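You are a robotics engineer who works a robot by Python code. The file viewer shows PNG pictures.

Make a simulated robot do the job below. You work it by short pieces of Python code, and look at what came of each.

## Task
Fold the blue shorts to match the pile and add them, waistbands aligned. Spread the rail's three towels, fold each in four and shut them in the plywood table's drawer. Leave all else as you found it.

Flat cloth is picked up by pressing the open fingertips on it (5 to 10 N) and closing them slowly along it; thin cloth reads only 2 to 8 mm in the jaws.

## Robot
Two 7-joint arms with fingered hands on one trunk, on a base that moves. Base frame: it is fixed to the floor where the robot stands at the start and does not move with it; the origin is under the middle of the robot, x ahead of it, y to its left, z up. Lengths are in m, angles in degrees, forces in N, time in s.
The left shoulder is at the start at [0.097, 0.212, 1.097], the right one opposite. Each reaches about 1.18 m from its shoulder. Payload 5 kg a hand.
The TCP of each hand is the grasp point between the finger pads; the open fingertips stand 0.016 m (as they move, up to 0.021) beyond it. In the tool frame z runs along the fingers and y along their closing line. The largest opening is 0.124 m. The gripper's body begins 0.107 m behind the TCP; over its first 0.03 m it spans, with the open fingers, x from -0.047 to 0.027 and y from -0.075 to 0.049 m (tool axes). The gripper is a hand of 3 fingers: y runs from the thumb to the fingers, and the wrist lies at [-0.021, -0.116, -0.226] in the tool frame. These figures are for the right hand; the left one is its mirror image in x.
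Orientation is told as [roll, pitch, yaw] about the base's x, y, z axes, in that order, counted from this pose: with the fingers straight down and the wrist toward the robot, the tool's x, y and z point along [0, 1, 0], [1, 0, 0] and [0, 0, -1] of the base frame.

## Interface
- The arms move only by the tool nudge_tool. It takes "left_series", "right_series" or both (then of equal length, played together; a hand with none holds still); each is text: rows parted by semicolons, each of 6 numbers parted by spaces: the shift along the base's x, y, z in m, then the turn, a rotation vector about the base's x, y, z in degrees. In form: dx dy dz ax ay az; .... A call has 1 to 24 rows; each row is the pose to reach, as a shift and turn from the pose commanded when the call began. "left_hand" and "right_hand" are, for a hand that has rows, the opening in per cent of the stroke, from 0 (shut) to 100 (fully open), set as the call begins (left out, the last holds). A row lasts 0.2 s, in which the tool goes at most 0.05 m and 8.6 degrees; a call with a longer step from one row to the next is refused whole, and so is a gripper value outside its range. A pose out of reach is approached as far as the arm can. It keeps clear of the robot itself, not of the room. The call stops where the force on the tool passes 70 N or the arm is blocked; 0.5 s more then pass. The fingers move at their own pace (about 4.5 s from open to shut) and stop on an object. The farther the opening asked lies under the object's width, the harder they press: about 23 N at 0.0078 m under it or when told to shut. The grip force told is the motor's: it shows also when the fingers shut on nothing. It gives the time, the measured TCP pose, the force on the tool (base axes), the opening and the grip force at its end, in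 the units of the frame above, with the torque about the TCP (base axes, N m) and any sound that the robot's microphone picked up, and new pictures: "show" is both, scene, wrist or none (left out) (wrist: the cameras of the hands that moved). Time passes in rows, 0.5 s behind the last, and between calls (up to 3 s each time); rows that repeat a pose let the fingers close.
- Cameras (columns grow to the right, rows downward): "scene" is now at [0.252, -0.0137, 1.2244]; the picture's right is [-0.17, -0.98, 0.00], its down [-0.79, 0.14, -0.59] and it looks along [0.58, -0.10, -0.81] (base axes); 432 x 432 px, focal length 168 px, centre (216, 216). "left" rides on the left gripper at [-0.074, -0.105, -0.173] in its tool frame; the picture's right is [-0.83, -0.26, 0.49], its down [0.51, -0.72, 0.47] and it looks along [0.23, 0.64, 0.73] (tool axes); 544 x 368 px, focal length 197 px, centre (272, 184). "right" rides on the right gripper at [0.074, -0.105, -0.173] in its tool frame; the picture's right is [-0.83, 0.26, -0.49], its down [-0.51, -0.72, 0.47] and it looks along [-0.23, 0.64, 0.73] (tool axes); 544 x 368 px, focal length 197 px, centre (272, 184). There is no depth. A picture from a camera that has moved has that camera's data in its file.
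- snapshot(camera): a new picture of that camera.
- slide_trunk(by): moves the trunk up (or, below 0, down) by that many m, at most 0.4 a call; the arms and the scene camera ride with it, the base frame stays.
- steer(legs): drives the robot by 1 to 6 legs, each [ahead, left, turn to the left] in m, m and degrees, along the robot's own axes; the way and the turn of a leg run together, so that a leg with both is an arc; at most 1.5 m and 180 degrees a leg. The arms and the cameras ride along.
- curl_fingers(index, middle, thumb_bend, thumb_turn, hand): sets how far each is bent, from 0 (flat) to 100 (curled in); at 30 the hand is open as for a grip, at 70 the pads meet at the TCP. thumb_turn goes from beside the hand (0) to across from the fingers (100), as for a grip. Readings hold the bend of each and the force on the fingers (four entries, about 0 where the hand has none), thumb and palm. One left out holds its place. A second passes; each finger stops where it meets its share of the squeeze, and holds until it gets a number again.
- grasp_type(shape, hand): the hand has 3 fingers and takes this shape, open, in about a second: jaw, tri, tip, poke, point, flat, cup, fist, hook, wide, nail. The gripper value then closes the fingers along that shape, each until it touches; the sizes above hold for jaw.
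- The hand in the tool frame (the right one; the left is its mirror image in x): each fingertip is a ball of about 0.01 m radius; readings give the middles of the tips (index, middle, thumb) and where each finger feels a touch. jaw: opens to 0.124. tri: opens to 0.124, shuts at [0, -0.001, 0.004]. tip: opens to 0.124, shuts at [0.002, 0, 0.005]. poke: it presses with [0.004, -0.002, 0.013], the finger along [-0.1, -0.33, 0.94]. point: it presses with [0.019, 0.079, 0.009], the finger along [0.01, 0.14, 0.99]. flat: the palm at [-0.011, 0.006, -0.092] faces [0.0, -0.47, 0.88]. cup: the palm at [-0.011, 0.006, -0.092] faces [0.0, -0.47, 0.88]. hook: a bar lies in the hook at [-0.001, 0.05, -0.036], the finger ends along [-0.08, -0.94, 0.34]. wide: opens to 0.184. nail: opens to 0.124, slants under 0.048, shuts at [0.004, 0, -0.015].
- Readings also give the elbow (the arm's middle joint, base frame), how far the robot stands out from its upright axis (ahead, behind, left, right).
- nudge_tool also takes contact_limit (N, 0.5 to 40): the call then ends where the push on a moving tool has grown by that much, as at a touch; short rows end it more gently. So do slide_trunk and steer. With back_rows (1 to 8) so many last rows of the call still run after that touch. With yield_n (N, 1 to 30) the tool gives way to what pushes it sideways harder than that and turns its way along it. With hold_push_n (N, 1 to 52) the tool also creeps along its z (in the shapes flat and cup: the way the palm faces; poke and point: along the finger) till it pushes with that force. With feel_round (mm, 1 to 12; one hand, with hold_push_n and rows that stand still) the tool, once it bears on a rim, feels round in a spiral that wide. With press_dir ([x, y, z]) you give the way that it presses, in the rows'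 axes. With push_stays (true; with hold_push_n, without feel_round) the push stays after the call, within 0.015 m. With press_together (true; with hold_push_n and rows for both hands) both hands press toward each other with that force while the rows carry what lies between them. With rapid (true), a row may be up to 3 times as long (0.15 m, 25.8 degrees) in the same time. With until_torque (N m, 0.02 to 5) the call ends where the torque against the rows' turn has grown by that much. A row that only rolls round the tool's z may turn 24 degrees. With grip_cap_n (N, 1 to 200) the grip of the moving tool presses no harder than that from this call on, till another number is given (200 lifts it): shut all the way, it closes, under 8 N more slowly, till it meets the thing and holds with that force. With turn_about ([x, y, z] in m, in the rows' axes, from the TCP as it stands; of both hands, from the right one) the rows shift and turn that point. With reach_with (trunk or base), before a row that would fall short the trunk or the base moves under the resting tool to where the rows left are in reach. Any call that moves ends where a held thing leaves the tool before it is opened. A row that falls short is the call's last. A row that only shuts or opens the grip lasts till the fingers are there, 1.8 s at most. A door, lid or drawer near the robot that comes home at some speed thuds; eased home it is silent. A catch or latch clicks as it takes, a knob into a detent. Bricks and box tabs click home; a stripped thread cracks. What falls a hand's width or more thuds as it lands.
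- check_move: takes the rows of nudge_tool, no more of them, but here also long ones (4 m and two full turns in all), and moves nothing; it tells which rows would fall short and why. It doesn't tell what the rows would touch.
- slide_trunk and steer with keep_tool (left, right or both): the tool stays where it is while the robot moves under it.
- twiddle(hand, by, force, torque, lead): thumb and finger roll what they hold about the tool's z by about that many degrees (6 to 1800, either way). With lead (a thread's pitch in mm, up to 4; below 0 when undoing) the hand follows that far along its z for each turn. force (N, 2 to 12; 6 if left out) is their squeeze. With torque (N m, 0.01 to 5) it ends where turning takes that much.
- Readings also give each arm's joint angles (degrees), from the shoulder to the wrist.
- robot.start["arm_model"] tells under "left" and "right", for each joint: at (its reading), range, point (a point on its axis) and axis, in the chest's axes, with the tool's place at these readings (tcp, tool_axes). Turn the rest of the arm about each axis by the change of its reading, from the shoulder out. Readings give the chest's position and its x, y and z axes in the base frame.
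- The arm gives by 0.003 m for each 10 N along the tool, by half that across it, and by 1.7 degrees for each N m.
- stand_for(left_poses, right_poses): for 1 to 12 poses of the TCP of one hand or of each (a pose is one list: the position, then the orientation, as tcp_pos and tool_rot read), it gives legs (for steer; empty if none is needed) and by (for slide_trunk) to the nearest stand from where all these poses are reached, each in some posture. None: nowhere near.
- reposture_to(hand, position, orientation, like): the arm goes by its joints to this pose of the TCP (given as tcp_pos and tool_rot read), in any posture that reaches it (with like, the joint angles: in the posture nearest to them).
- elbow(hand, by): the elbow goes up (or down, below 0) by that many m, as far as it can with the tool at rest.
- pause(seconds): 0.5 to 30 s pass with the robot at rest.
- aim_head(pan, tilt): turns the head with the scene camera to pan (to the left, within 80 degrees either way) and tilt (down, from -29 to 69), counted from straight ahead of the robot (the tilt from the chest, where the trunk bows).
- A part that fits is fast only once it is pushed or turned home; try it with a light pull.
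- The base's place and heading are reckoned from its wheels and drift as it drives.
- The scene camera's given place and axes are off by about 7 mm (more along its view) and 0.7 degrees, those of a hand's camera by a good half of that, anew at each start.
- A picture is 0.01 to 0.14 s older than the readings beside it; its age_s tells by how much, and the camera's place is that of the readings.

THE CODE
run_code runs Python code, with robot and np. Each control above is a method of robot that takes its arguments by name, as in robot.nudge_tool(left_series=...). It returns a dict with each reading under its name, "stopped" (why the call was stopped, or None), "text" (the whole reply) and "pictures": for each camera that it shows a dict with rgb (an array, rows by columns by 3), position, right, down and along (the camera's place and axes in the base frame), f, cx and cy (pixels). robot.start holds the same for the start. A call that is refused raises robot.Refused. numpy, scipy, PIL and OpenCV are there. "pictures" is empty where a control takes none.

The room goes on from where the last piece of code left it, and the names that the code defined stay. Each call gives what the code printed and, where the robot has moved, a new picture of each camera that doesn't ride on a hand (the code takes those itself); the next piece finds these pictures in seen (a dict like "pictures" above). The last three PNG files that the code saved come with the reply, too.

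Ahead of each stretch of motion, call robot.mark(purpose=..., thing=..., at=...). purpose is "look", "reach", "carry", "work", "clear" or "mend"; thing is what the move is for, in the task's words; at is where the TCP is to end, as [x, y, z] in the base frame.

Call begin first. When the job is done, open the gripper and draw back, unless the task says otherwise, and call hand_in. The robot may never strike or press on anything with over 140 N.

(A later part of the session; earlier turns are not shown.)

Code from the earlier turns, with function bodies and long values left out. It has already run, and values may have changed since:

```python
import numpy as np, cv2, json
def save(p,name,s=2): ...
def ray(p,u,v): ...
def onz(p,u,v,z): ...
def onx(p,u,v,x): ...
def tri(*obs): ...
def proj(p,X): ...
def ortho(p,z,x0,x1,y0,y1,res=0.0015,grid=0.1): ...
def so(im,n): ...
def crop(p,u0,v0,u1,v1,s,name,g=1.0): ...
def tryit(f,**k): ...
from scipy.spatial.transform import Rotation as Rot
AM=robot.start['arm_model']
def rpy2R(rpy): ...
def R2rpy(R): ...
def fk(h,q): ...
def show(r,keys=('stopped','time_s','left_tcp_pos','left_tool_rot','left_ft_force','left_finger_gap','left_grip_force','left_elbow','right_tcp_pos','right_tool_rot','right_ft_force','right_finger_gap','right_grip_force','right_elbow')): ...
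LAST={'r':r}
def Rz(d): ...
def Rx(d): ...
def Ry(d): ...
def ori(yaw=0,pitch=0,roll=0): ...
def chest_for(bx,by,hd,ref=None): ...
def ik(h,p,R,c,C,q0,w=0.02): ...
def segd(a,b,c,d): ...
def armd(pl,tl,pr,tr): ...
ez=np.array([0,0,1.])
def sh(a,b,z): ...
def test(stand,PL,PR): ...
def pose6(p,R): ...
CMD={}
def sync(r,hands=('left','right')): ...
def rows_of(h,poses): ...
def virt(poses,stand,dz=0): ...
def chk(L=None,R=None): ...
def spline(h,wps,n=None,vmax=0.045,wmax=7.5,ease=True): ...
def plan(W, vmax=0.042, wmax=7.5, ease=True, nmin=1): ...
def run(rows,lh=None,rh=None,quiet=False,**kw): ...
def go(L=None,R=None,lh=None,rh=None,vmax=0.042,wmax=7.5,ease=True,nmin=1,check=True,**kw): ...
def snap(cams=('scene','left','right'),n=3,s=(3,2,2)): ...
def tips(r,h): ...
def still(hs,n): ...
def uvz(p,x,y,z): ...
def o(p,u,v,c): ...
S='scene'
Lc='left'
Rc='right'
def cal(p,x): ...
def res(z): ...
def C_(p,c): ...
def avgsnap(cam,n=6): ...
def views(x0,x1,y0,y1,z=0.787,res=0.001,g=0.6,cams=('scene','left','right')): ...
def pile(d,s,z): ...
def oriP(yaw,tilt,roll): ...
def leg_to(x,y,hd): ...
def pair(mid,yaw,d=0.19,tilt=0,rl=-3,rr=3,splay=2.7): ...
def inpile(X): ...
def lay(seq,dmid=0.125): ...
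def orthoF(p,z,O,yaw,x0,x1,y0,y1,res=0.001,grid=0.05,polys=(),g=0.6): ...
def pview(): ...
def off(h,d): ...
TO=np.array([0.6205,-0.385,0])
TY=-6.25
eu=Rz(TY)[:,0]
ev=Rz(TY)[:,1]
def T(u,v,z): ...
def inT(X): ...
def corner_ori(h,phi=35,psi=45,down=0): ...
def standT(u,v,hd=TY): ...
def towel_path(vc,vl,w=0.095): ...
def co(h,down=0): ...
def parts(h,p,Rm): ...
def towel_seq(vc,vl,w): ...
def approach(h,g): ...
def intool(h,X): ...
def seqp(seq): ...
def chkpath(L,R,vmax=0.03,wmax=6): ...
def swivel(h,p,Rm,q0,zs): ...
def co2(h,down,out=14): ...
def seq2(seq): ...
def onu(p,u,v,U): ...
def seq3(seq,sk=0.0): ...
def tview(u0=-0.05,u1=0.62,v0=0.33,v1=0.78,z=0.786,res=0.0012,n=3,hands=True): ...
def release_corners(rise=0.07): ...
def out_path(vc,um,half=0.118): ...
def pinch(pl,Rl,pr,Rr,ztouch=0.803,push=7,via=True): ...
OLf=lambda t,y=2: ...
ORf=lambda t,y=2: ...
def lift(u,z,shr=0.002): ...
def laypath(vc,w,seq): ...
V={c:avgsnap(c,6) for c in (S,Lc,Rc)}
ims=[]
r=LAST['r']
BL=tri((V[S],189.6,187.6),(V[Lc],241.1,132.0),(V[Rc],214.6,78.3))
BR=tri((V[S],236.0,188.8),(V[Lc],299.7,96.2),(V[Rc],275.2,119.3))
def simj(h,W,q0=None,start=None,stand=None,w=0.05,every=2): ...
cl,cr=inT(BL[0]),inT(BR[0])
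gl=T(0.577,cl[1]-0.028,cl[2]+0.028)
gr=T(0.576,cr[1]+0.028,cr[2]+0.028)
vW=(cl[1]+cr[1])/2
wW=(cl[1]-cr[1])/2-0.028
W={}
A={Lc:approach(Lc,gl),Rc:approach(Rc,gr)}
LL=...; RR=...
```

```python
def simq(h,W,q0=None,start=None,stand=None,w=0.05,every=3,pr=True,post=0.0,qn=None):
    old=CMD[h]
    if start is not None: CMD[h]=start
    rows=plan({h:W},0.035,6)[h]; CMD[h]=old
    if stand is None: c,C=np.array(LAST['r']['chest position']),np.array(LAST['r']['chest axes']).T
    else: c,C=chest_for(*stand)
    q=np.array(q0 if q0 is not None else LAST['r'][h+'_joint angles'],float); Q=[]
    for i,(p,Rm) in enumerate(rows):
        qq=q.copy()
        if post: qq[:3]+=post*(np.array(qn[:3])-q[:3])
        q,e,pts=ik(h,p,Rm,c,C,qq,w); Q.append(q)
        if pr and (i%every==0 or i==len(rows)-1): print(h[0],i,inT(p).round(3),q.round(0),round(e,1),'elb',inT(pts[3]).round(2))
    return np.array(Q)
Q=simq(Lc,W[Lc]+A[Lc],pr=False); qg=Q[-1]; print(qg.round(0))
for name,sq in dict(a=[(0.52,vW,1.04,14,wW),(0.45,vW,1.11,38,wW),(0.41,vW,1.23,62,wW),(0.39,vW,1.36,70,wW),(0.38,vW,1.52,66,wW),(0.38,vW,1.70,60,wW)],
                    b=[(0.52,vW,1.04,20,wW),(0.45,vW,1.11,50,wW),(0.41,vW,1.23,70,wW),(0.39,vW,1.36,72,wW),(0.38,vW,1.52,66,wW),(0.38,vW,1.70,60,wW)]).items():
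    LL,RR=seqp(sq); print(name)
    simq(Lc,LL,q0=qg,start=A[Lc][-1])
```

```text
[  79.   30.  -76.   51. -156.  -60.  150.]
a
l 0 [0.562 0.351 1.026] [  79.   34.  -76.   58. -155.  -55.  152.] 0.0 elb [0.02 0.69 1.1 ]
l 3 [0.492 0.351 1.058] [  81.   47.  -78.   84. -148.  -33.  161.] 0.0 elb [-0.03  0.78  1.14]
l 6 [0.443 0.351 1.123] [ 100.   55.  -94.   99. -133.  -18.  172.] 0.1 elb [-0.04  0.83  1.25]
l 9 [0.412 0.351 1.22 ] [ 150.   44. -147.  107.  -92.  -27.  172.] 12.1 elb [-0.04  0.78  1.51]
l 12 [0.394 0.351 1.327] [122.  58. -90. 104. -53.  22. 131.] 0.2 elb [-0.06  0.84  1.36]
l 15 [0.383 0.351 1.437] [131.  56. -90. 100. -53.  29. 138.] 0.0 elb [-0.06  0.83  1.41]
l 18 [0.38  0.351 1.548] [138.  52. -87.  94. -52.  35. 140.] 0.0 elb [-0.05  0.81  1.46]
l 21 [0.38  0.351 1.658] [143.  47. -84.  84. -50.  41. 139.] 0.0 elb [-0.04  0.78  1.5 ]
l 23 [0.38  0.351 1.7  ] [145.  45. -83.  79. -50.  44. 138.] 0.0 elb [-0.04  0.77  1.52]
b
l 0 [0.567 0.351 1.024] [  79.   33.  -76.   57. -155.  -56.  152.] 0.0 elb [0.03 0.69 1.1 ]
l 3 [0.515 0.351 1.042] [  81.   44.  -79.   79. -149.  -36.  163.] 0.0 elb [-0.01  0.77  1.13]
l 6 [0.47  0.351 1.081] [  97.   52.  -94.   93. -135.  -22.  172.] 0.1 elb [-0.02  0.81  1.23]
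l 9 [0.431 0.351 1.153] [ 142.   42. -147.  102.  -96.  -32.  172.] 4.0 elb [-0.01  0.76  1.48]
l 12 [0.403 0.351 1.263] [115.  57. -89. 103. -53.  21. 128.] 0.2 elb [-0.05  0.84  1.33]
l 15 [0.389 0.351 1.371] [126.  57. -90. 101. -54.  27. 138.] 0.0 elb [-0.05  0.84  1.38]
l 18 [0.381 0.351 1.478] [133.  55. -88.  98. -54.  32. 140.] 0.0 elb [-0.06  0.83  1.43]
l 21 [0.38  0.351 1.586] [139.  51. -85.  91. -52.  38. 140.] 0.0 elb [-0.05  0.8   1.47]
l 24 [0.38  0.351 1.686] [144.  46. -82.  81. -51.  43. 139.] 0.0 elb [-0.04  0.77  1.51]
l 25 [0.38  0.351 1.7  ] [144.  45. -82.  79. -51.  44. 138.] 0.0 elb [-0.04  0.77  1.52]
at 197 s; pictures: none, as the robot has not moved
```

```python
m=AM['left']; Rt=np.array(m['tool_axes']).T
print('j7 axis in tool',(Rt.T@np.array(m['axis'][6])).round(2),' wrist',(Rt.T@(np.array(m['point'][5])-np.array(m['tcp']))).round(3))
def sq4(seq): return [(T(u,v+w,z),co2(Lc,d,o)) for u,v,z,d,w,o in seq],[(T(u,v-w,z),co2(Rc,d,o)) for u,v,z,d,w,o in seq]
lay=[(0.44,1.50,60),(0.51,1.31,64),(0.512,1.262,64),(0.46,1.228,66),(0.38,1.162,68),(0.26,1.04,70),(0.15,0.925,72),(0.055,0.822,76)]
up=[(0.52,1.04,6),(0.43,1.11,20),(0.38,1.23,40),(0.37,1.36,62),(0.37,1.52,62),(0.38,1.70,56)]
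c,C=np.array(LAST['r']['chest position']),np.array(LAST['r']['chest axes']).T
qpos=ik(Lc,gl,co(Lc),c,C,[66,25,-43,56,-10,56,-15])[0]
for nm,q0 in (('neg',qg),('pos',qpos)):
  for o in (-30,-15,0,14,25):
    os_=[o*0.2,o*0.6,o,o,o,o*0.7]
    sq=[(u,vW,z,d,wW,oo) for (u,z,d),oo in zip(up,os_)]+[(u,vW,z,d,wW,14 if i>0 else (14+o*0.7)/2) for i,(u,z,d) in enumerate(lay)]
    Q=simq(Lc,sq4(sq)[0],q0=q0,start=A[Lc][-1],pr=False)
    print(nm,o,'min|j6|',np.abs(Q[:,5]).min().round(0),'j5',Q[:,4].min().round(0),Q[:,4].max().round(0),'j7',Q[:,6].min().round(0),Q[:,6].max().round(0),'maxstep',np.abs(np.diff(Q,axis=0)).max().round(0),'end',Q[-1].round(0))
```

```text
j7 axis in tool [-0.  -0.6 -0.8]  wrist [ 0.021 -0.116 -0.226]
neg -30 min|j6| 0.0 j5 -157.0 -15.0 j7 95.0 172.0 maxstep 89.0 end [  97.   60. -141.  131.  -67.  -49.  111.]
neg -15 min|j6| 1.0 j5 -155.0 -34.0 j7 110.0 172.0 maxstep 62.0 end [ 101.   57. -147.  131.  -67.  -52.  113.]
neg 0 min|j6| 1.0 j5 -155.0 -47.0 j7 113.0 172.0 maxstep 42.0 end [ 101.   57. -147.  131.  -67.  -52.  113.]
neg 14 min|j6| 4.0 j5 -155.0 -103.0 j7 140.0 171.0 maxstep 11.0 end [  -1.   50.  -23.  131. -149.   12.  166.]
neg 25 min|j6| 6.0 j5 -154.0 -116.0 j7 123.0 171.0 maxstep 13.0 end [  -9.   29.   -7.  131. -116.   30.  123.]
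pos -30 min|j6| 0.0 j5 -67.0 -8.0 j7 -12.0 130.0 maxstep 9.0 end [ 101.   57. -147.  131.  -67.  -52.  113.]
pos -15 min|j6| 0.0 j5 -67.0 -6.0 j7 -12.0 120.0 maxstep 11.0 end [  98.   59. -142.  131.  -67.  -49.  111.]
pos 0 min|j6| 0.0 j5 -66.0 14.0 j7 -13.0 105.0 maxstep 16.0 end [  79.   67. -120.  131.  -66.  -38.  105.]
pos 14 min|j6| 2.0 j5 -10.0 93.0 j7 -20.0 23.0 maxstep 11.0 end [  4.  56. -31. 131.  -1. -10.  21.]
pos 25 min|j6| 4.0 j5 -10.0 70.0 j7 -27.0 8.0 maxstep 12.0 end [ -1.  51. -24. 131.  28. -12. -10.]
at 197 s; pictures: none, as the robot has not moved
```

```python
def chest(): return np.array(LAST['r']['chest position']),np.array(LAST['r']['chest axes']).T
def jpath(h,pose0,pose1,q0,qlike,n=7,lift=0.0):
    c,C=chest(); qa=ik(h,*pose0,c,C,q0)[0]; qb=ik(h,*pose1,c,C,qlike)[0]; out=[]
    for s in np.linspace(0,1,n+1)[1:]:
        a,B,_=fk(h,qa+(qb-qa)*s); out.append((C@a+c+ez*lift*np.sin(np.pi*s),C@B))
    out[-1]=pose1; return out,qa,qb
W2={}
for h,g,sg in ((Lc,gl,1),(Rc,gr,-1)):
    p,Rm=CMD[h]; pre=g-0.10*co(h)[:,2]-0.012*co(h)[:,1]
    p1=(p-0.006*eu+0.035*ez+sg*0.005*ev,Rm)
    P,qa,qb=jpath(h,p1,(pre,co(h)),LAST['r'][h+'_joint angles'],[60,33,-43,70,-10,54,-15])
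    W2[h]=[p1]+P; print(qa.round(0),qb.round(0))
    for p_,R_ in P: print('  ',inT(p_).round(3),{k:v for k,v in parts(h,p_,R_).items() if k in('cam','wrist','thumb')})
    simq(h,W2[h],every=2)
print(chkpath(W2[Lc],W2[Rc]))
```

```text
[ -2.  35. -46. 137. -67. -56.  76.] [ 57.  33. -41.  66.  -8.  57. -16.]
   [0.08  0.274 0.79 ] {'cam': array([-0.131,  0.255,  0.834]), 'wrist': array([-0.145,  0.352,  0.883]), 'thumb': array([0.043, 0.294, 0.751])}
   [0.146 0.258 0.752] {'cam': array([-0.066,  0.285,  0.779]), 'wrist': array([-0.062,  0.372,  0.844]), 'thumb': array([0.12 , 0.292, 0.714])}
   [0.219 0.258 0.739] {'cam': array([0.015, 0.326, 0.747]), 'wrist': array([0.028, 0.404, 0.823]), 'thumb': array([0.205, 0.301, 0.704])}
   [0.297 0.273 0.756] {'cam': array([0.107, 0.374, 0.737]), 'wrist': array([0.119, 0.444, 0.82 ]), 'thumb': array([0.296, 0.32 , 0.723])}
   [0.374 0.302 0.806] {'cam': array([0.206, 0.425, 0.75 ]), 'wrist': array([0.207, 0.492, 0.836]), 'thumb': array([0.386, 0.348, 0.775])}
   [0.443 0.345 0.888] {'cam': array([0.305, 0.476, 0.787]), 'wrist': array([0.289, 0.546, 0.869]), 'thumb': array([0.466, 0.389, 0.86 ])}
   [0.496 0.405 0.996] {'cam': array([0.399, 0.529, 0.849]), 'wrist': array([0.359, 0.605, 0.918]), 'thumb': array([0.527, 0.448, 0.974])}
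l 0 [0.02  0.309 0.837] [ -2.  34. -46. 136. -67. -55.  77.] 0.0 elb [-0.47  0.7   0.92]
l 2 [0.038 0.297 0.827] [  3.  37. -48. 134. -64. -51.  72.] 0.0 elb [-0.44  0.72  0.92]
l 4 [0.084 0.272 0.787] [ 11.  37. -51. 126. -59. -43.  66.] 0.0 elb [-0.38  0.73  0.91]
l 6 [0.129 0.26  0.758] [ 19.  39. -53. 119. -57. -34.  62.] 0.0 elb [-0.32  0.73  0.92]
l 8 [0.183 0.257 0.742] [ 27.  39. -55. 111. -58. -22.  61.] 0.0 elb [-0.27  0.74  0.92]
l 10 [0.246 0.262 0.741] [ 27.  35. -45. 103. -67.  -3.  61.] 0.1 elb [-0.26  0.71  0.91]
l 12 [0.313 0.277 0.762] [ 27.  26. -31.  94. -63.  19.  45.] 0.0 elb [-0.25  0.65  0.88]
l 14 [0.37  0.3   0.802] [ 32.  23. -24.  87. -58.  33.  33.] 0.0 elb [-0.22  0.63  0.88]
l 16 [0.416 0.325 0.85 ] [ 37.  20. -19.  80. -54.  43.  23.] 0.0 elb [-0.18  0.61  0.88]
l 18 [0.454 0.354 0.904] [ 42.  19. -14.  75. -50.  53.  15.] 0.0 elb [-0.14  0.6   0.9 ]
l 20 [0.483 0.385 0.961] [ 46.  18. -10.  69. -47.  61.   7.] 0.0 elb [-0.1   0.6   0.91]
l 22 [0.496 0.405 0.996] [ 49.  17.  -8.  66. -45.  65.   3.] 0.0 elb [-0.08  0.59  0.92]
[ -2.  49. -44. 139. -65. -58.  88.] [ 57.  32. -41.  66.  -8.  55. -17.]
   [0.08  0.126 0.784] {'cam': array([-0.127,  0.154,  0.835]), 'wrist': array([-0.143,  0.058,  0.886]), 'thumb': array([0.042, 0.107, 0.746])}
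   [0.149 0.142 0.743] {'cam': array([-0.062,  0.129,  0.783]), 'wrist': array([-0.06 ,  0.042,  0.85 ]), 'thumb': array([0.119, 0.109, 0.708])}
   [0.223 0.152 0.731] {'cam': array([0.016, 0.097, 0.753]), 'wrist': array([0.028, 0.021, 0.831]), 'thumb': array([0.204, 0.109, 0.698])}
   [0.3   0.156 0.75 ] {'cam': array([0.105, 0.064, 0.744]), 'wrist': array([ 0.117, -0.004,  0.829]), 'thumb': array([0.295, 0.108, 0.718])}
   [0.376 0.152 0.801] {'cam': array([0.202, 0.034, 0.754]), 'wrist': array([ 0.204, -0.031,  0.842]), 'thumb': array([0.385, 0.105, 0.77 ])}
   [0.443 0.139 0.882] {'cam': array([0.301, 0.008, 0.786]), 'wrist': array([ 0.285, -0.061,  0.869]), 'thumb': array([0.465, 0.094, 0.855])}
   [0.495 0.11  0.988] {'cam': array([ 0.398, -0.015,  0.841]), 'wrist': array([ 0.358, -0.09 ,  0.91 ]), 'thumb': array([0.526, 0.067, 0.966])}
r 0 [0.02  0.101 0.837] [ -2.  48. -44. 138. -66. -58.  89.] 0.0 elb [-0.44 -0.31  0.99]
r 2 [0.04  0.11  0.823] [  3.  50. -46. 135. -62. -53.  83.] 0.0 elb [-0.41 -0.32  0.99]
r 4 [0.089 0.129 0.777] [ 12.  49. -49. 127. -57. -43.  75.] 0.0 elb [-0.36 -0.31  0.97]
r 6 [0.139 0.141 0.747] [ 20.  49. -53. 120. -55. -34.  69.] 0.0 elb [-0.31 -0.31  0.97]
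r 8 [0.196 0.149 0.733] [ 28.  48. -55. 111. -57. -22.  67.] 0.0 elb [-0.27 -0.3   0.97]
r 10 [0.26  0.154 0.737] [ 27.  41. -44. 103. -66.  -3.  66.] 0.1 elb [-0.26 -0.26  0.93]
r 12 [0.324 0.156 0.761] [ 27.  31. -29.  94. -62.  19.  48.] 0.0 elb [-0.25 -0.19  0.89]
r 14 [0.381 0.152 0.806] [ 32.  25. -22.  86. -58.  33.  34.] 0.0 elb [-0.21 -0.16  0.88]
r 16 [0.428 0.143 0.86 ] [ 38.  21. -17.  79. -54.  45.  22.] 0.0 elb [-0.17 -0.13  0.89]
r 18 [0.465 0.13  0.919] [ 43.  18. -13.  73. -50.  54.  12.] 0.0 elb [-0.13 -0.11  0.9 ]
r 20 [0.491 0.114 0.975] [ 48.  16. -10.  68. -47.  62.   4.] 0.0 elb [-0.09 -0.09  0.91]
r 21 [0.495 0.11  0.988] [ 49.  16.  -9.  66. -46.  64.   3.] 0.0 elb [-0.09 -0.09  0.92]
every row is in reach
at 197 s; pictures: scene
```

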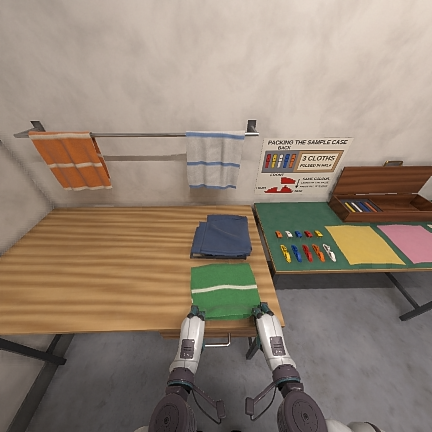

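```python
def jpath(h,pose0,pose1,q0,qlike,n=8,bump=(0,)*7,out=0.0,pw=1.0):
    c,C=chest(); qa=ik(h,*pose0,c,C,q0)[0]; qb=ik(h,*pose1,c,C,qlike)[0]; o=[]; sg=1 if h==Lc else -1
    for s in np.linspace(0,1,n+1)[1:]:
        k=np.sin(np.pi*s**pw)
        a,B,_=fk(h,qa+(qb-qa)*s+np.array(bump)*k); o.append((C@a+c+sg*ev*out*k,C@B))
    o[-1]=pose1; return o,qa,qb
W2={}
for h,g,sg in ((Lc,gl,1),(Rc,gr,-1)):
    p,Rm=CMD[h]; pre=g-0.10*co(h)[:,2]-0.012*co(h)[:,1]
    p1=(p-0.006*eu+0.035*ez+sg*0.005*ev,Rm)
    P,qa,qb=jpath(h,p1,(pre,co(h)),LAST['r'][h+'_joint angles'],[60,33,-43,70,-10,54,-15],bump=(15,2,6,7,6,0,-4) if h==Lc else (16,2,7,7,6,0,-4),out=0.0,pw=0.95)
    W2[h]=[p1]+P; print(qa.round(0),qb.round(0))
    for p_,R_ in P: print('  ',inT(p_).round(3),{k:v for k,v in parts(h,p_,R_).items() if k in('cam','wrist','thumb','index')})
    simq(h,W2[h],every=2)
print(chkpath(W2[Lc],W2[Rc]))
```

```text
[ -2.  35. -46. 137. -67. -56.  76.] [ 57.  33. -41.  66.  -8.  57. -16.]
   [0.135 0.291 0.878] {'cam': array([-0.078,  0.264,  0.895]), 'wrist': array([-0.103,  0.362,  0.937]), 'thumb': array([0.103, 0.308, 0.833]), 'index': array([0.17 , 0.266, 0.916])}
   [0.236 0.282 0.927] {'cam': array([0.022, 0.294, 0.903]), 'wrist': array([0.006, 0.386, 0.959]), 'thumb': array([0.217, 0.311, 0.882]), 'index': array([0.259, 0.244, 0.965])}
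   [0.319 0.281 0.981] {'cam': array([0.117, 0.329, 0.923]), 'wrist': array([0.102, 0.414, 0.99 ]), 'thumb': array([0.313, 0.319, 0.938]), 'index': array([0.329, 0.235, 1.015])}
   [0.383 0.288 1.023] {'cam': array([0.2  , 0.367, 0.94 ]), 'wrist': array([0.182, 0.446, 1.014]), 'thumb': array([0.388, 0.33 , 0.985]), 'index': array([0.382, 0.238, 1.052])}
   [0.43  0.303 1.044] {'cam': array([0.27 , 0.405, 0.943]), 'wrist': array([0.249, 0.48 , 1.019]), 'thumb': array([0.445, 0.347, 1.011]), 'index': array([0.421, 0.252, 1.069])}
   [0.465 0.327 1.042] {'cam': array([0.327, 0.445, 0.925]), 'wrist': array([0.3  , 0.518, 1.002]), 'thumb': array([0.487, 0.371, 1.013]), 'index': array([0.448, 0.276, 1.063])}
   [0.486 0.361 1.022] {'cam': array([0.369, 0.486, 0.891]), 'wrist': array([0.337, 0.559, 0.965]), 'thumb': array([0.514, 0.404, 0.997]), 'index': array([0.465, 0.31 , 1.039])}
   [0.496 0.405 0.996] {'cam': array([0.399, 0.529, 0.849]), 'wrist': array([0.359, 0.605, 0.918]), 'thumb': array([0.527, 0.448, 0.974]), 'index': array([0.472, 0.355, 1.011])}
l 0 [0.02  0.308 0.832] [ -2.  34. -46. 135. -68. -55.  78.] 0.0 elb [-0.47  0.7   0.92]
l 2 [0.046 0.305 0.861] [  2.  36. -46. 136. -65. -52.  72.] 0.0 elb [-0.44  0.72  0.92]
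l 4 [0.123 0.293 0.874] [ 13.  37. -47. 132. -59. -46.  67.] 0.0 elb [-0.36  0.73  0.91]
l 6 [0.182 0.286 0.898] [ 22.  39. -47. 128. -55. -40.  63.] 0.0 elb [-0.3   0.74  0.92]
l 8 [0.239 0.282 0.929] [ 30.  41. -48. 124. -52. -33.  59.] 0.0 elb [-0.25  0.75  0.94]
l 10 [0.293 0.28  0.963] [ 38.  42. -49. 120. -53. -25.  58.] 0.0 elb [-0.2   0.75  0.96]
l 12 [0.345 0.284 0.999] [ 43.  41. -46. 114. -57. -13.  59.] 0.0 elb [-0.17  0.75  0.97]
l 14 [0.396 0.291 1.031] [ 42.  33. -33. 106. -61.   7.  52.] 0.1 elb [-0.16  0.7   0.93]
l 16 [0.442 0.309 1.044] [ 43.  25. -22.  96. -56.  27.  37.] 0.0 elb [-0.14  0.65  0.91]
l 18 [0.48  0.347 1.031] [ 46.  20. -15.  82. -50.  46.  19.] 0.0 elb [-0.11  0.61  0.92]
l 20 [0.495 0.394 1.002] [ 49.  18. -10.  69. -45.  62.   6.] 0.0 elb [-0.09  0.6   0.92]
l 21 [0.496 0.405 0.996] [ 49.  18.  -9.  66. -44.  65.   3.] 0.0 elb [-0.08  0.6   0.92]
[ -2.  49. -44. 139. -65. -58.  88.] [ 57.  32. -41.  66.  -8.  55. -17.]
   [0.141 0.115 0.88 ] {'cam': array([-0.071,  0.148,  0.901]), 'wrist': array([-0.097,  0.052,  0.945]), 'thumb': array([0.108, 0.099, 0.836]), 'index': array([0.178, 0.14 , 0.917])}
   [0.247 0.125 0.935] {'cam': array([0.032, 0.123, 0.918]), 'wrist': array([0.013, 0.033, 0.975]), 'thumb': array([0.225, 0.096, 0.89 ]), 'index': array([0.273, 0.162, 0.971])}
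   [0.332 0.131 0.994] {'cam': array([0.125, 0.095, 0.944]), 'wrist': array([0.107, 0.011, 1.012]), 'thumb': array([0.322, 0.093, 0.952]), 'index': array([0.346, 0.176, 1.028])}
   [0.395 0.134 1.04 ] {'cam': array([0.205, 0.066, 0.964]), 'wrist': array([ 0.186, -0.011,  1.039]), 'thumb': array([0.397, 0.091, 1.003]), 'index': array([0.398, 0.184, 1.069])}
   [0.441 0.134 1.061] {'cam': array([0.273, 0.04 , 0.964]), 'wrist': array([ 0.25 , -0.033,  1.042]), 'thumb': array([0.453, 0.089, 1.028]), 'index': array([0.434, 0.186, 1.085])}
   [0.472 0.132 1.054] {'cam': array([0.328, 0.019, 0.94 ]), 'wrist': array([ 0.3  , -0.053,  1.018]), 'thumb': array([0.492, 0.086, 1.025]), 'index': array([0.458, 0.184, 1.074])}
   [0.49  0.124 1.025] {'cam': array([0.369, 0.001, 0.895]), 'wrist': array([ 0.337, -0.072,  0.97 ]), 'thumb': array([0.516, 0.08 , 1.   ]), 'index': array([0.47 , 0.175, 1.042])}
   [0.495 0.11  0.988] {'cam': array([ 0.398, -0.015,  0.841]), 'wrist': array([ 0.358, -0.09 ,  0.91 ]), 'thumb': array([0.526, 0.067, 0.966]), 'index': array([0.471, 0.16 , 1.003])}
r 0 [0.02  0.102 0.832] [ -2.  48. -44. 137. -66. -57.  89.] 0.0 elb [-0.44 -0.31  0.98]
r 2 [0.044 0.103 0.862] [  1.  50. -44. 139. -64. -55.  84.] 0.0 elb [-0.42 -0.32  0.99]
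r 4 [0.121 0.113 0.875] [ 12.  50. -44. 134. -58. -49.  77.] 0.0 elb [-0.36 -0.32  0.98]
r 6 [0.181 0.119 0.898] [ 21.  50. -45. 130. -54. -42.  72.] 0.0 elb [-0.31 -0.32  0.98]
r 8 [0.237 0.124 0.929] [ 29.  51. -46. 127. -51. -36.  68.] 0.0 elb [-0.26 -0.32  0.99]
r 10 [0.29  0.128 0.963] [ 37.  51. -47. 123. -51. -29.  65.] 0.0 elb [-0.22 -0.32  1.  ]
r 12 [0.341 0.131 1.001] [ 44.  50. -47. 117. -53. -20.  64.] 0.0 elb [-0.18 -0.32  1.01]
r 14 [0.391 0.134 1.038] [ 45.  44. -39. 110. -61.  -4.  64.] 0.1 elb [-0.16 -0.29  0.99]
r 16 [0.435 0.135 1.06 ] [ 43.  33. -25. 101. -59.  17.  49.] 0.0 elb [-0.15 -0.22  0.94]
r 18 [0.471 0.132 1.054] [ 45.  25. -18.  90. -54.  35.  31.] 0.0 elb [-0.12 -0.16  0.92]
r 20 [0.492 0.121 1.017] [ 47.  19. -12.  76. -48.  53.  13.] 0.0 elb [-0.1  -0.11  0.92]
r 22 [0.495 0.11  0.988] [ 49.  16. -10.  66. -45.  64.   2.] 0.0 elb [-0.09 -0.09  0.92]
every row is in reach
at 197 s; pictures: scene
```

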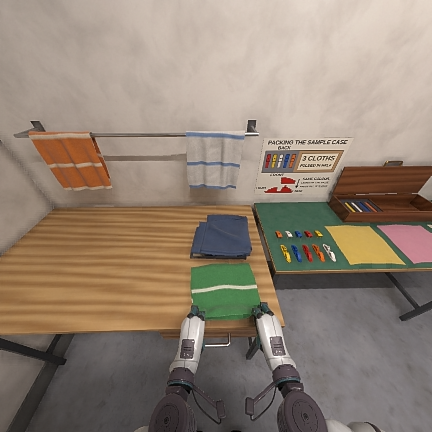

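```python
robot.mark(purpose='clear',thing='green towel',at=list(T(0.02,0.205,0.85).round(3)))
rows={h:[(CMD[h][0]+0.002*ez*i,CMD[h][1]) for i in (0,0,0,1,2)] for h in (Lc,Rc)}
r=run(rows,lh=22,rh=22)
W2={}
for h,g,sg in ((Lc,gl,1),(Rc,gr,-1)):
    p,Rm=CMD[h]; pre=g-0.10*co(h)[:,2]-0.012*co(h)[:,1]
    p1=(p-0.012*eu+0.045*ez+sg*0.005*ev,Rm)
    P,qa,qb=jpath(h,p1,(pre,co(h)),LAST['r'][h+'_joint angles'],[60,33,-43,70,-10,54,-15],bump=(15,2,6,7,6,0,-4),out=0.03,pw=0.95)
    W2[h]=[p1]+P
V=tview(-0.1,0.35,0.0,0.45,z=0.786,res=0.001)
```

```text
stopped=None | time_s=199.3 | Ltcp_pos=[0.6791, -0.0842, 0.8162] | Ltool_rot=[-2.5, -41.7, -6.9] | Lft_force=[1.0, -1.3, -1.1] | Lfinger_gap=0.0264 | Lgrip_force=0.0 | Lelbow=[0.2329, 0.3619, 0.9149] | Rtcp_pos=[0.6561, -0.2825, 0.8158] | Rtool_rot=[2.6, -41.7, -5.8] | Rft_force=[-0.4, -0.1, -0.1] | Rfinger_gap=0.028 | Rgrip_force=0.1 | Relbow=[0.149, -0.6349, 0.9779]
>> ["left joints allow a turn about the tool's z of: [280.0, -50.0]", "right joints allow a turn about the tool's z of: [90.0, -270.0]"]
at 199 s; pictures: scene, o.png, h.png
```

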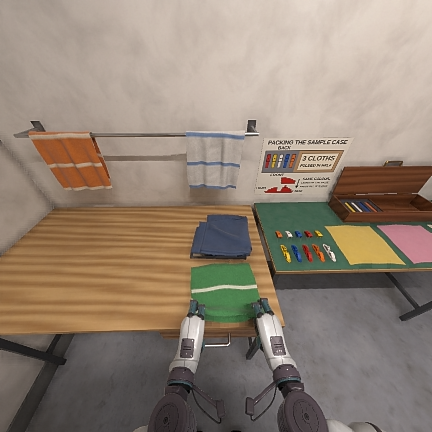

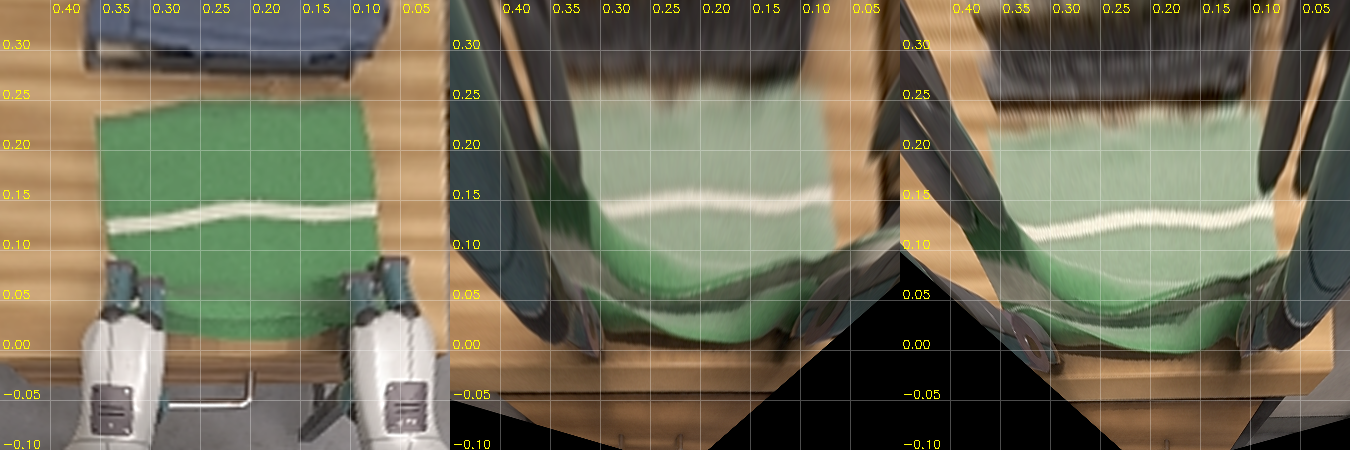

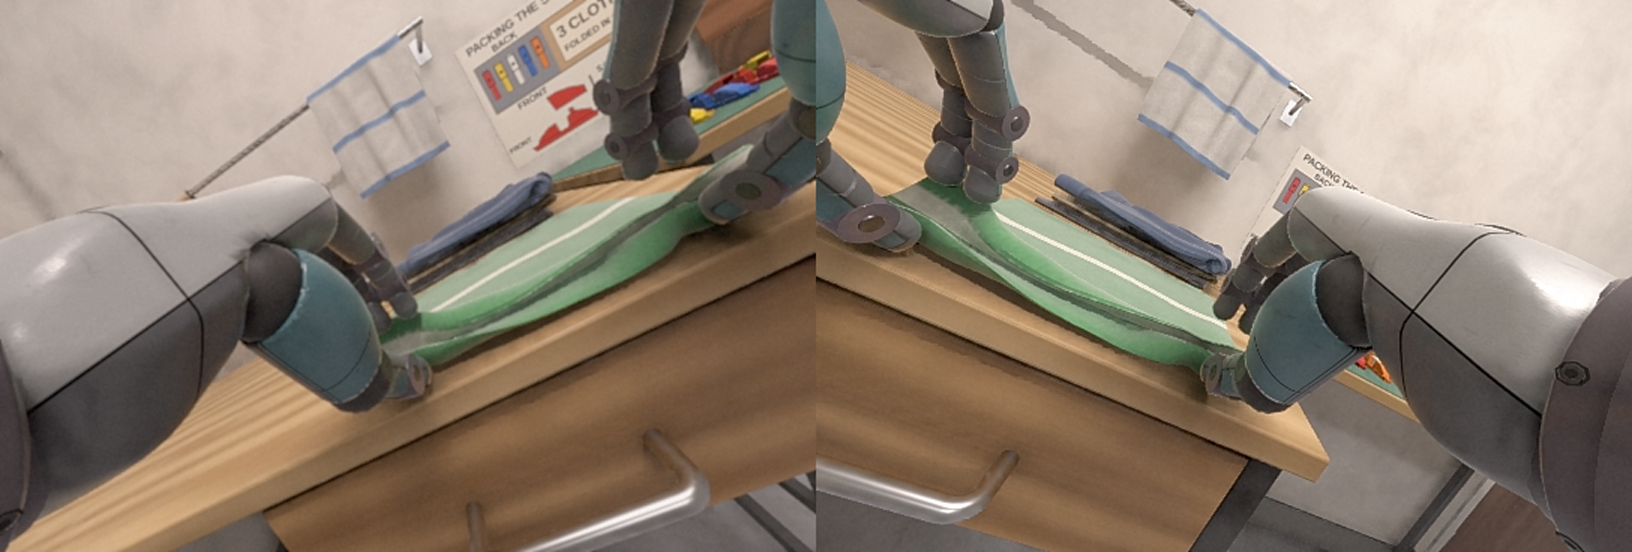

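```python
W2={}
for h,g,sg in ((Lc,gl,1),(Rc,gr,-1)):
    p,Rm=CMD[h]; pre=g-0.10*co(h)[:,2]-0.012*co(h)[:,1]
    p0=(p-0.022*eu+0.004*ez+sg*0.012*ev,Rm)
    p1=(p-0.005*eu+0.055*ez+sg*0.015*ev,Rm)
    P,qa,qb=jpath(h,p1,(pre,co(h)),LAST['r'][h+'_joint angles'],[60,33,-43,70,-10,54,-15],bump=(13,2,6,7,6,0,-4),out=0.025,pw=0.95)
    W2[h]=[p0,p1]+P
    Q=simq(h,W2[h],pr=False); print(Q[:,3].max(),Q[-1].round(0),min(parts(h,*x)['thumb'][2] for x in P))
ok=chkpath(W2[Lc],W2[Rc]); print(ok)
if ok.startswith('every'):
    r=go(L=W2[Lc][:2],R=W2[Rc][:2],vmax=0.025,ease=False)
    robot.mark(purpose='reach',thing='white towel',at=list(W2[Lc][-1][0].round(3)))
    if not r['stopped']: r=go(L=W2[Lc][2:],R=W2[Rc][2:],lh=66,rh=66,vmax=0.04)
    print(r['left_joint angles'],r['right_joint angles'])
    V=snap(s=(2,2,2))
```

```text
140.23244388553252 [ 49.  18.  -9.  66. -45.  65.   3.] 0.85
142.02597474028465 [ 49.  16.  -9.  66. -46.  64.   3.] 0.846
every row is in reach
stopped=None | time_s=200.8 | Ltcp_pos=[0.6755, -0.0689, 0.8713] | Ltool_rot=[-2.5, -42.1, -6.4] | Lft_force=[1.0, -1.4, -1.2] | Lfinger_gap=0.0264 | Lgrip_force=0.0 | Lelbow=[0.234, 0.3773, 0.925] | Rtcp_pos=[0.6499, -0.2978, 0.8713] | Rtool_rot=[2.7, -42.0, -6.0] | Rft_force=[-0.5, -0.2, 0.0] | Rfinger_gap=0.028 | Rgrip_force=0.2 | Relbow=[0.1508, -0.6601, 1.0038]
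>> ["left joints allow a turn about the tool's z of: [40.0, -50.0]", "right joints allow a turn about the tool's z of: [90.0, -60.0]"]
stopped=None | time_s=204.4 | Ltcp_pos=[1.1581, -0.0358, 0.9965] | Ltool_rot=[104.2, -23.1, -129.3] | Lft_force=[3.3, -3.3, -1.7] | Lfinger_gap=0.0812 | Lgrip_force=0.0 | Lelbow=[0.6019, 0.21, 0.921] | Rtcp_pos=[1.125, -0.3293, 0.9881] | Rtool_rot=[-104.5, -23.1, 116.9] | Rft_force=[-1.2, 0.0, 0.2] | Rfinger_gap=0.0808 | Rgrip_force=0.1 | Relbow=[0.5279, -0.4591, 0.9149]
>> ["left joints allow a turn about the tool's z of: [130.0, -340.0]", "right joints allow a turn about the tool's z of: [340.0, -130.0]"]
[49.3, 16.6, -6.8, 66.1, -47.0, 65.9, 4.4] [48.8, 14.6, -7.1, 66.3, -48.1, 65.0, 3.3]
at 204 s; pictures: scene, s.png, l.png, r.png
```

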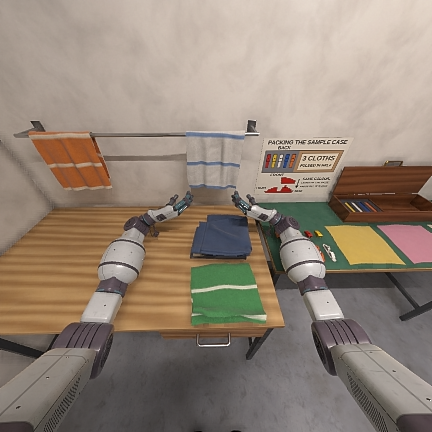

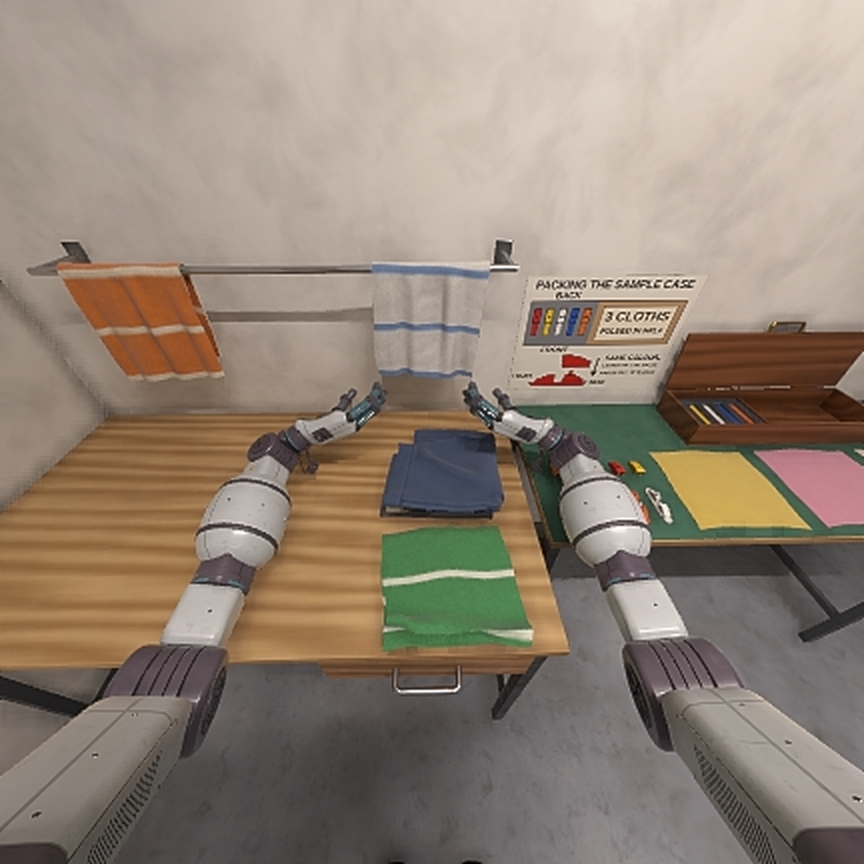

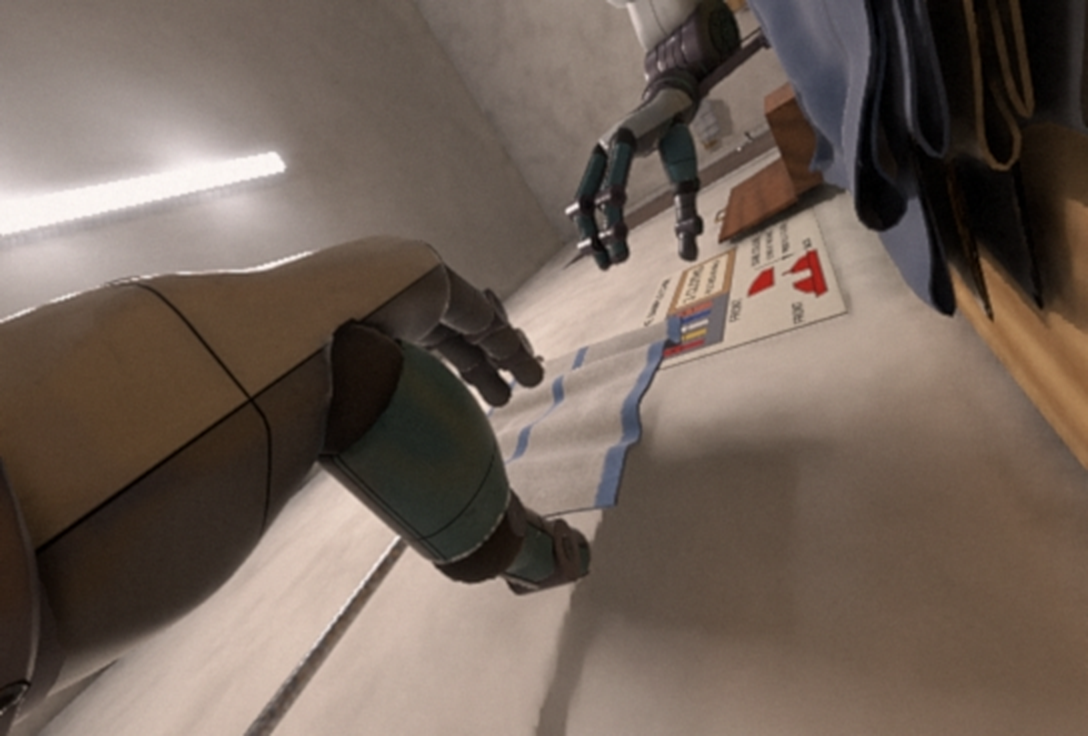

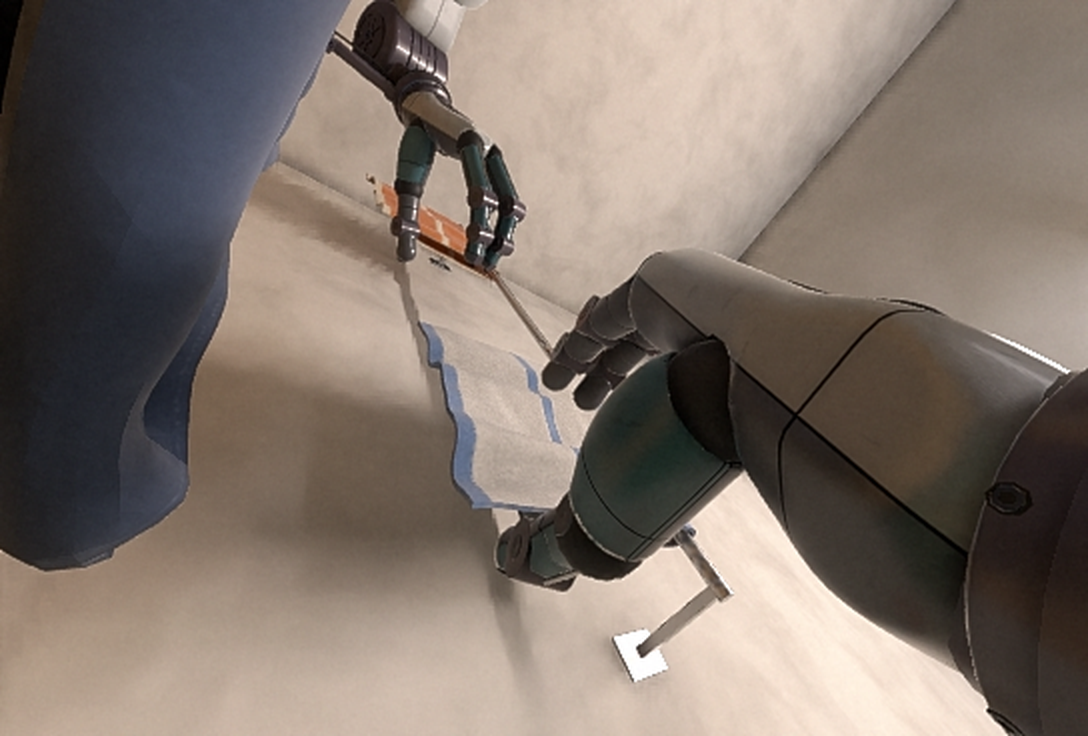

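```python
V={c:avgsnap(c,6) for c in (S,Lc,Rc)}
def tiles(V,pts,cams=(Lc,Rc),r=20,s=10,g=0.8):
    cols=[];org={}
    for c in cams:
        row=[]
        for k,X in enumerate(pts):
            p=proj(V[c],X); u,v=np.round(p).astype(int)
            im=np.pad(V[c]['rgb'],((r,r),(r,r),(0,0)))[max(v,0):max(v,0)+2*r,max(u,0):max(u,0)+2*r]
            if im.shape[:2]!=(2*r,2*r): im=np.zeros((2*r,2*r,3),np.uint8)
            a=cv2.resize((255*(im/255.)**g).astype(np.uint8),None,fx=s,fy=s,interpolation=cv2.INTER_CUBIC)
            cv2.drawMarker(a,(int((p[0]-(u-r))*s),int((p[1]-(v-r))*s)),(255,0,0),cv2.MARKER_CROSS,12,1)
            org[c,k]=(u-r,v-r,cams.index(c)*2*r*s,k*2*r*s,s); row.append(a)
        cols.append(np.vstack(row))
    so(np.hstack(cols),'a.png'); return org
def tp(org,c,k,x,y): u,v,x0,y0,s=org[c,k]; return (V[c],u+(x-x0)/s,v+(y-y0)/s)
org=tiles(V,[T(*cl),T(*cr)])
so(orthoF(V[S],0.80,TO,TY,-0.05,0.65,-0.1,0.5,0.001,g=0.8),'o.png')
```

```text
at 204 s; pictures: a.png, o.png
```

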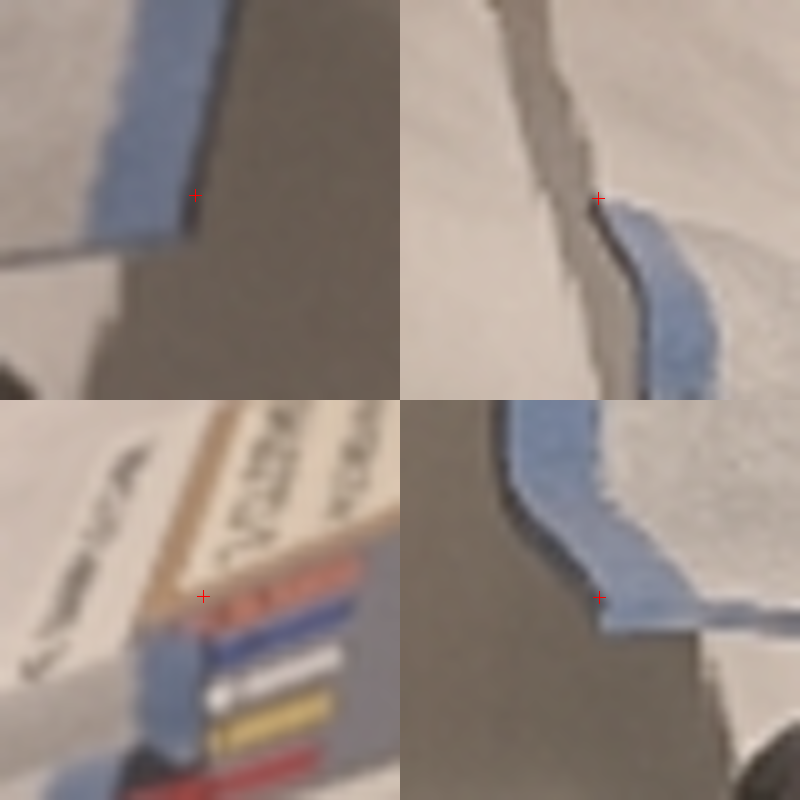

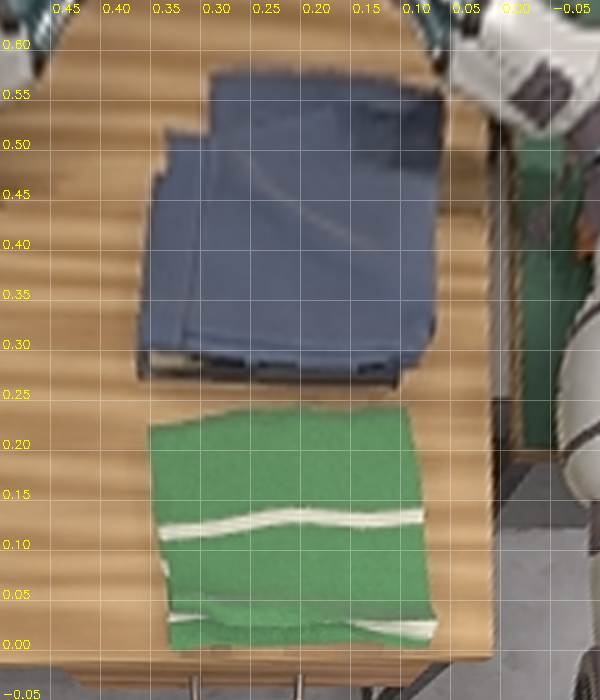

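```python
BL=tri(tp(org,Lc,0,193,243),tp(org,Rc,0,593,198)); BR=tri(tp(org,Lc,1,200,630),tp(org,Rc,1,602,632))
print(inT(BL[0]).round(4),BL[1],inT(BR[0]).round(4),BR[1])
cl,cr=inT(BL[0]),inT(BR[0])
gl=T(cl[0]+0.004,cl[1]-0.028,cl[2]+0.028); gr=T(cr[0]+0.004,cr[1]+0.028,cr[2]+0.028)
for h,g,X in ((Lc,gl,BL[0]),(Rc,gr,BR[0])):
    print(h,(co(h).T@(X-g)).round(4),parts(h,g,co(h)))
# pile's right edge as seen by the right camera
for px in ((300,90),(230,240),(188,490),(110,550),(50,570)):
    o_,d=ray(V[Rc],px[0]/2,px[1]/2); print(px,'elev',np.degrees(np.arcsin(d[2])).round(1),[inT(o_+d*t).round(3) for t in (0.08,0.12,0.16)])
```

```text
[0.5733 0.3841 0.9958] [0.0001, 0.0001] [0.5771 0.1359 0.9914] [0.0002, 0.0002]
left [-0.0122 -0.0306 -0.0223] {'cam': array([0.48 , 0.481, 0.877]), 'wrist': array([0.44 , 0.556, 0.946]), 'thumb': array([0.608, 0.399, 1.002]), 'index': array([0.553, 0.306, 1.039]), 'middle': array([0.553, 0.317, 1.062]), 'knuckle': array([0.466, 0.362, 1.021])}
right [ 0.0122 -0.0306 -0.0223] {'cam': array([0.484, 0.039, 0.873]), 'wrist': array([ 0.443, -0.036,  0.941]), 'thumb': array([0.612, 0.121, 0.998]), 'index': array([0.557, 0.214, 1.035]), 'middle': array([0.557, 0.203, 1.057]), 'knuckle': array([0.47 , 0.158, 1.016])}
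(300, 90) elev -0.9 [array([0.402, 0.064, 0.837]), array([0.406, 0.104, 0.836]), array([0.409, 0.144, 0.836])]
(230, 240) elev -2.1 [array([0.426, 0.058, 0.835]), array([0.442, 0.095, 0.834]), array([0.457, 0.132, 0.832])]
(188, 490) elev 1.8 [array([0.457, 0.036, 0.841]), array([0.487, 0.062, 0.842]), array([0.518, 0.087, 0.843])]
(110, 550) elev -2.3 [array([0.461, 0.029, 0.835]), array([0.494, 0.052, 0.834]), array([0.527, 0.075, 0.832])]
(50, 570) elev -5.5 [array([0.462, 0.028, 0.831]), array([0.496, 0.049, 0.827]), array([0.529, 0.071, 0.823])]
at 204 s; pictures: none, as the robot has not moved
```

```python
robot.mark(purpose='reach',thing='white towel',at=list(gl.round(3)))
r=go(L=approach(Lc,gl),R=approach(Rc,gr),vmax=0.02)
V=tview(hands=True)
```

```text
stopped=None | time_s=206.3 | Ltcp_pos=[1.2338, -0.0939, 1.0242] | Ltool_rot=[104.1, -23.1, -129.2] | Lft_force=[3.0, -3.1, -2.0] | Lfinger_gap=0.0812 | Lgrip_force=0.0 | Lelbow=[0.6791, 0.1598, 0.9748] | Rtcp_pos=[1.2157, -0.2853, 1.0201] | Rtool_rot=[-104.4, -23.2, 116.8] | Rft_force=[-1.1, 0.5, 0.2] | Rfinger_gap=0.0808 | Rgrip_force=0.0 | Relbow=[0.618, -0.4239, 0.974]
>> ["left joints allow a turn about the tool's z of: [130.0, -360.0]", "right joints allow a turn about the tool's z of: [150.0, -120.0]"]
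at 206 s; pictures: scene, o.png, h.png
```

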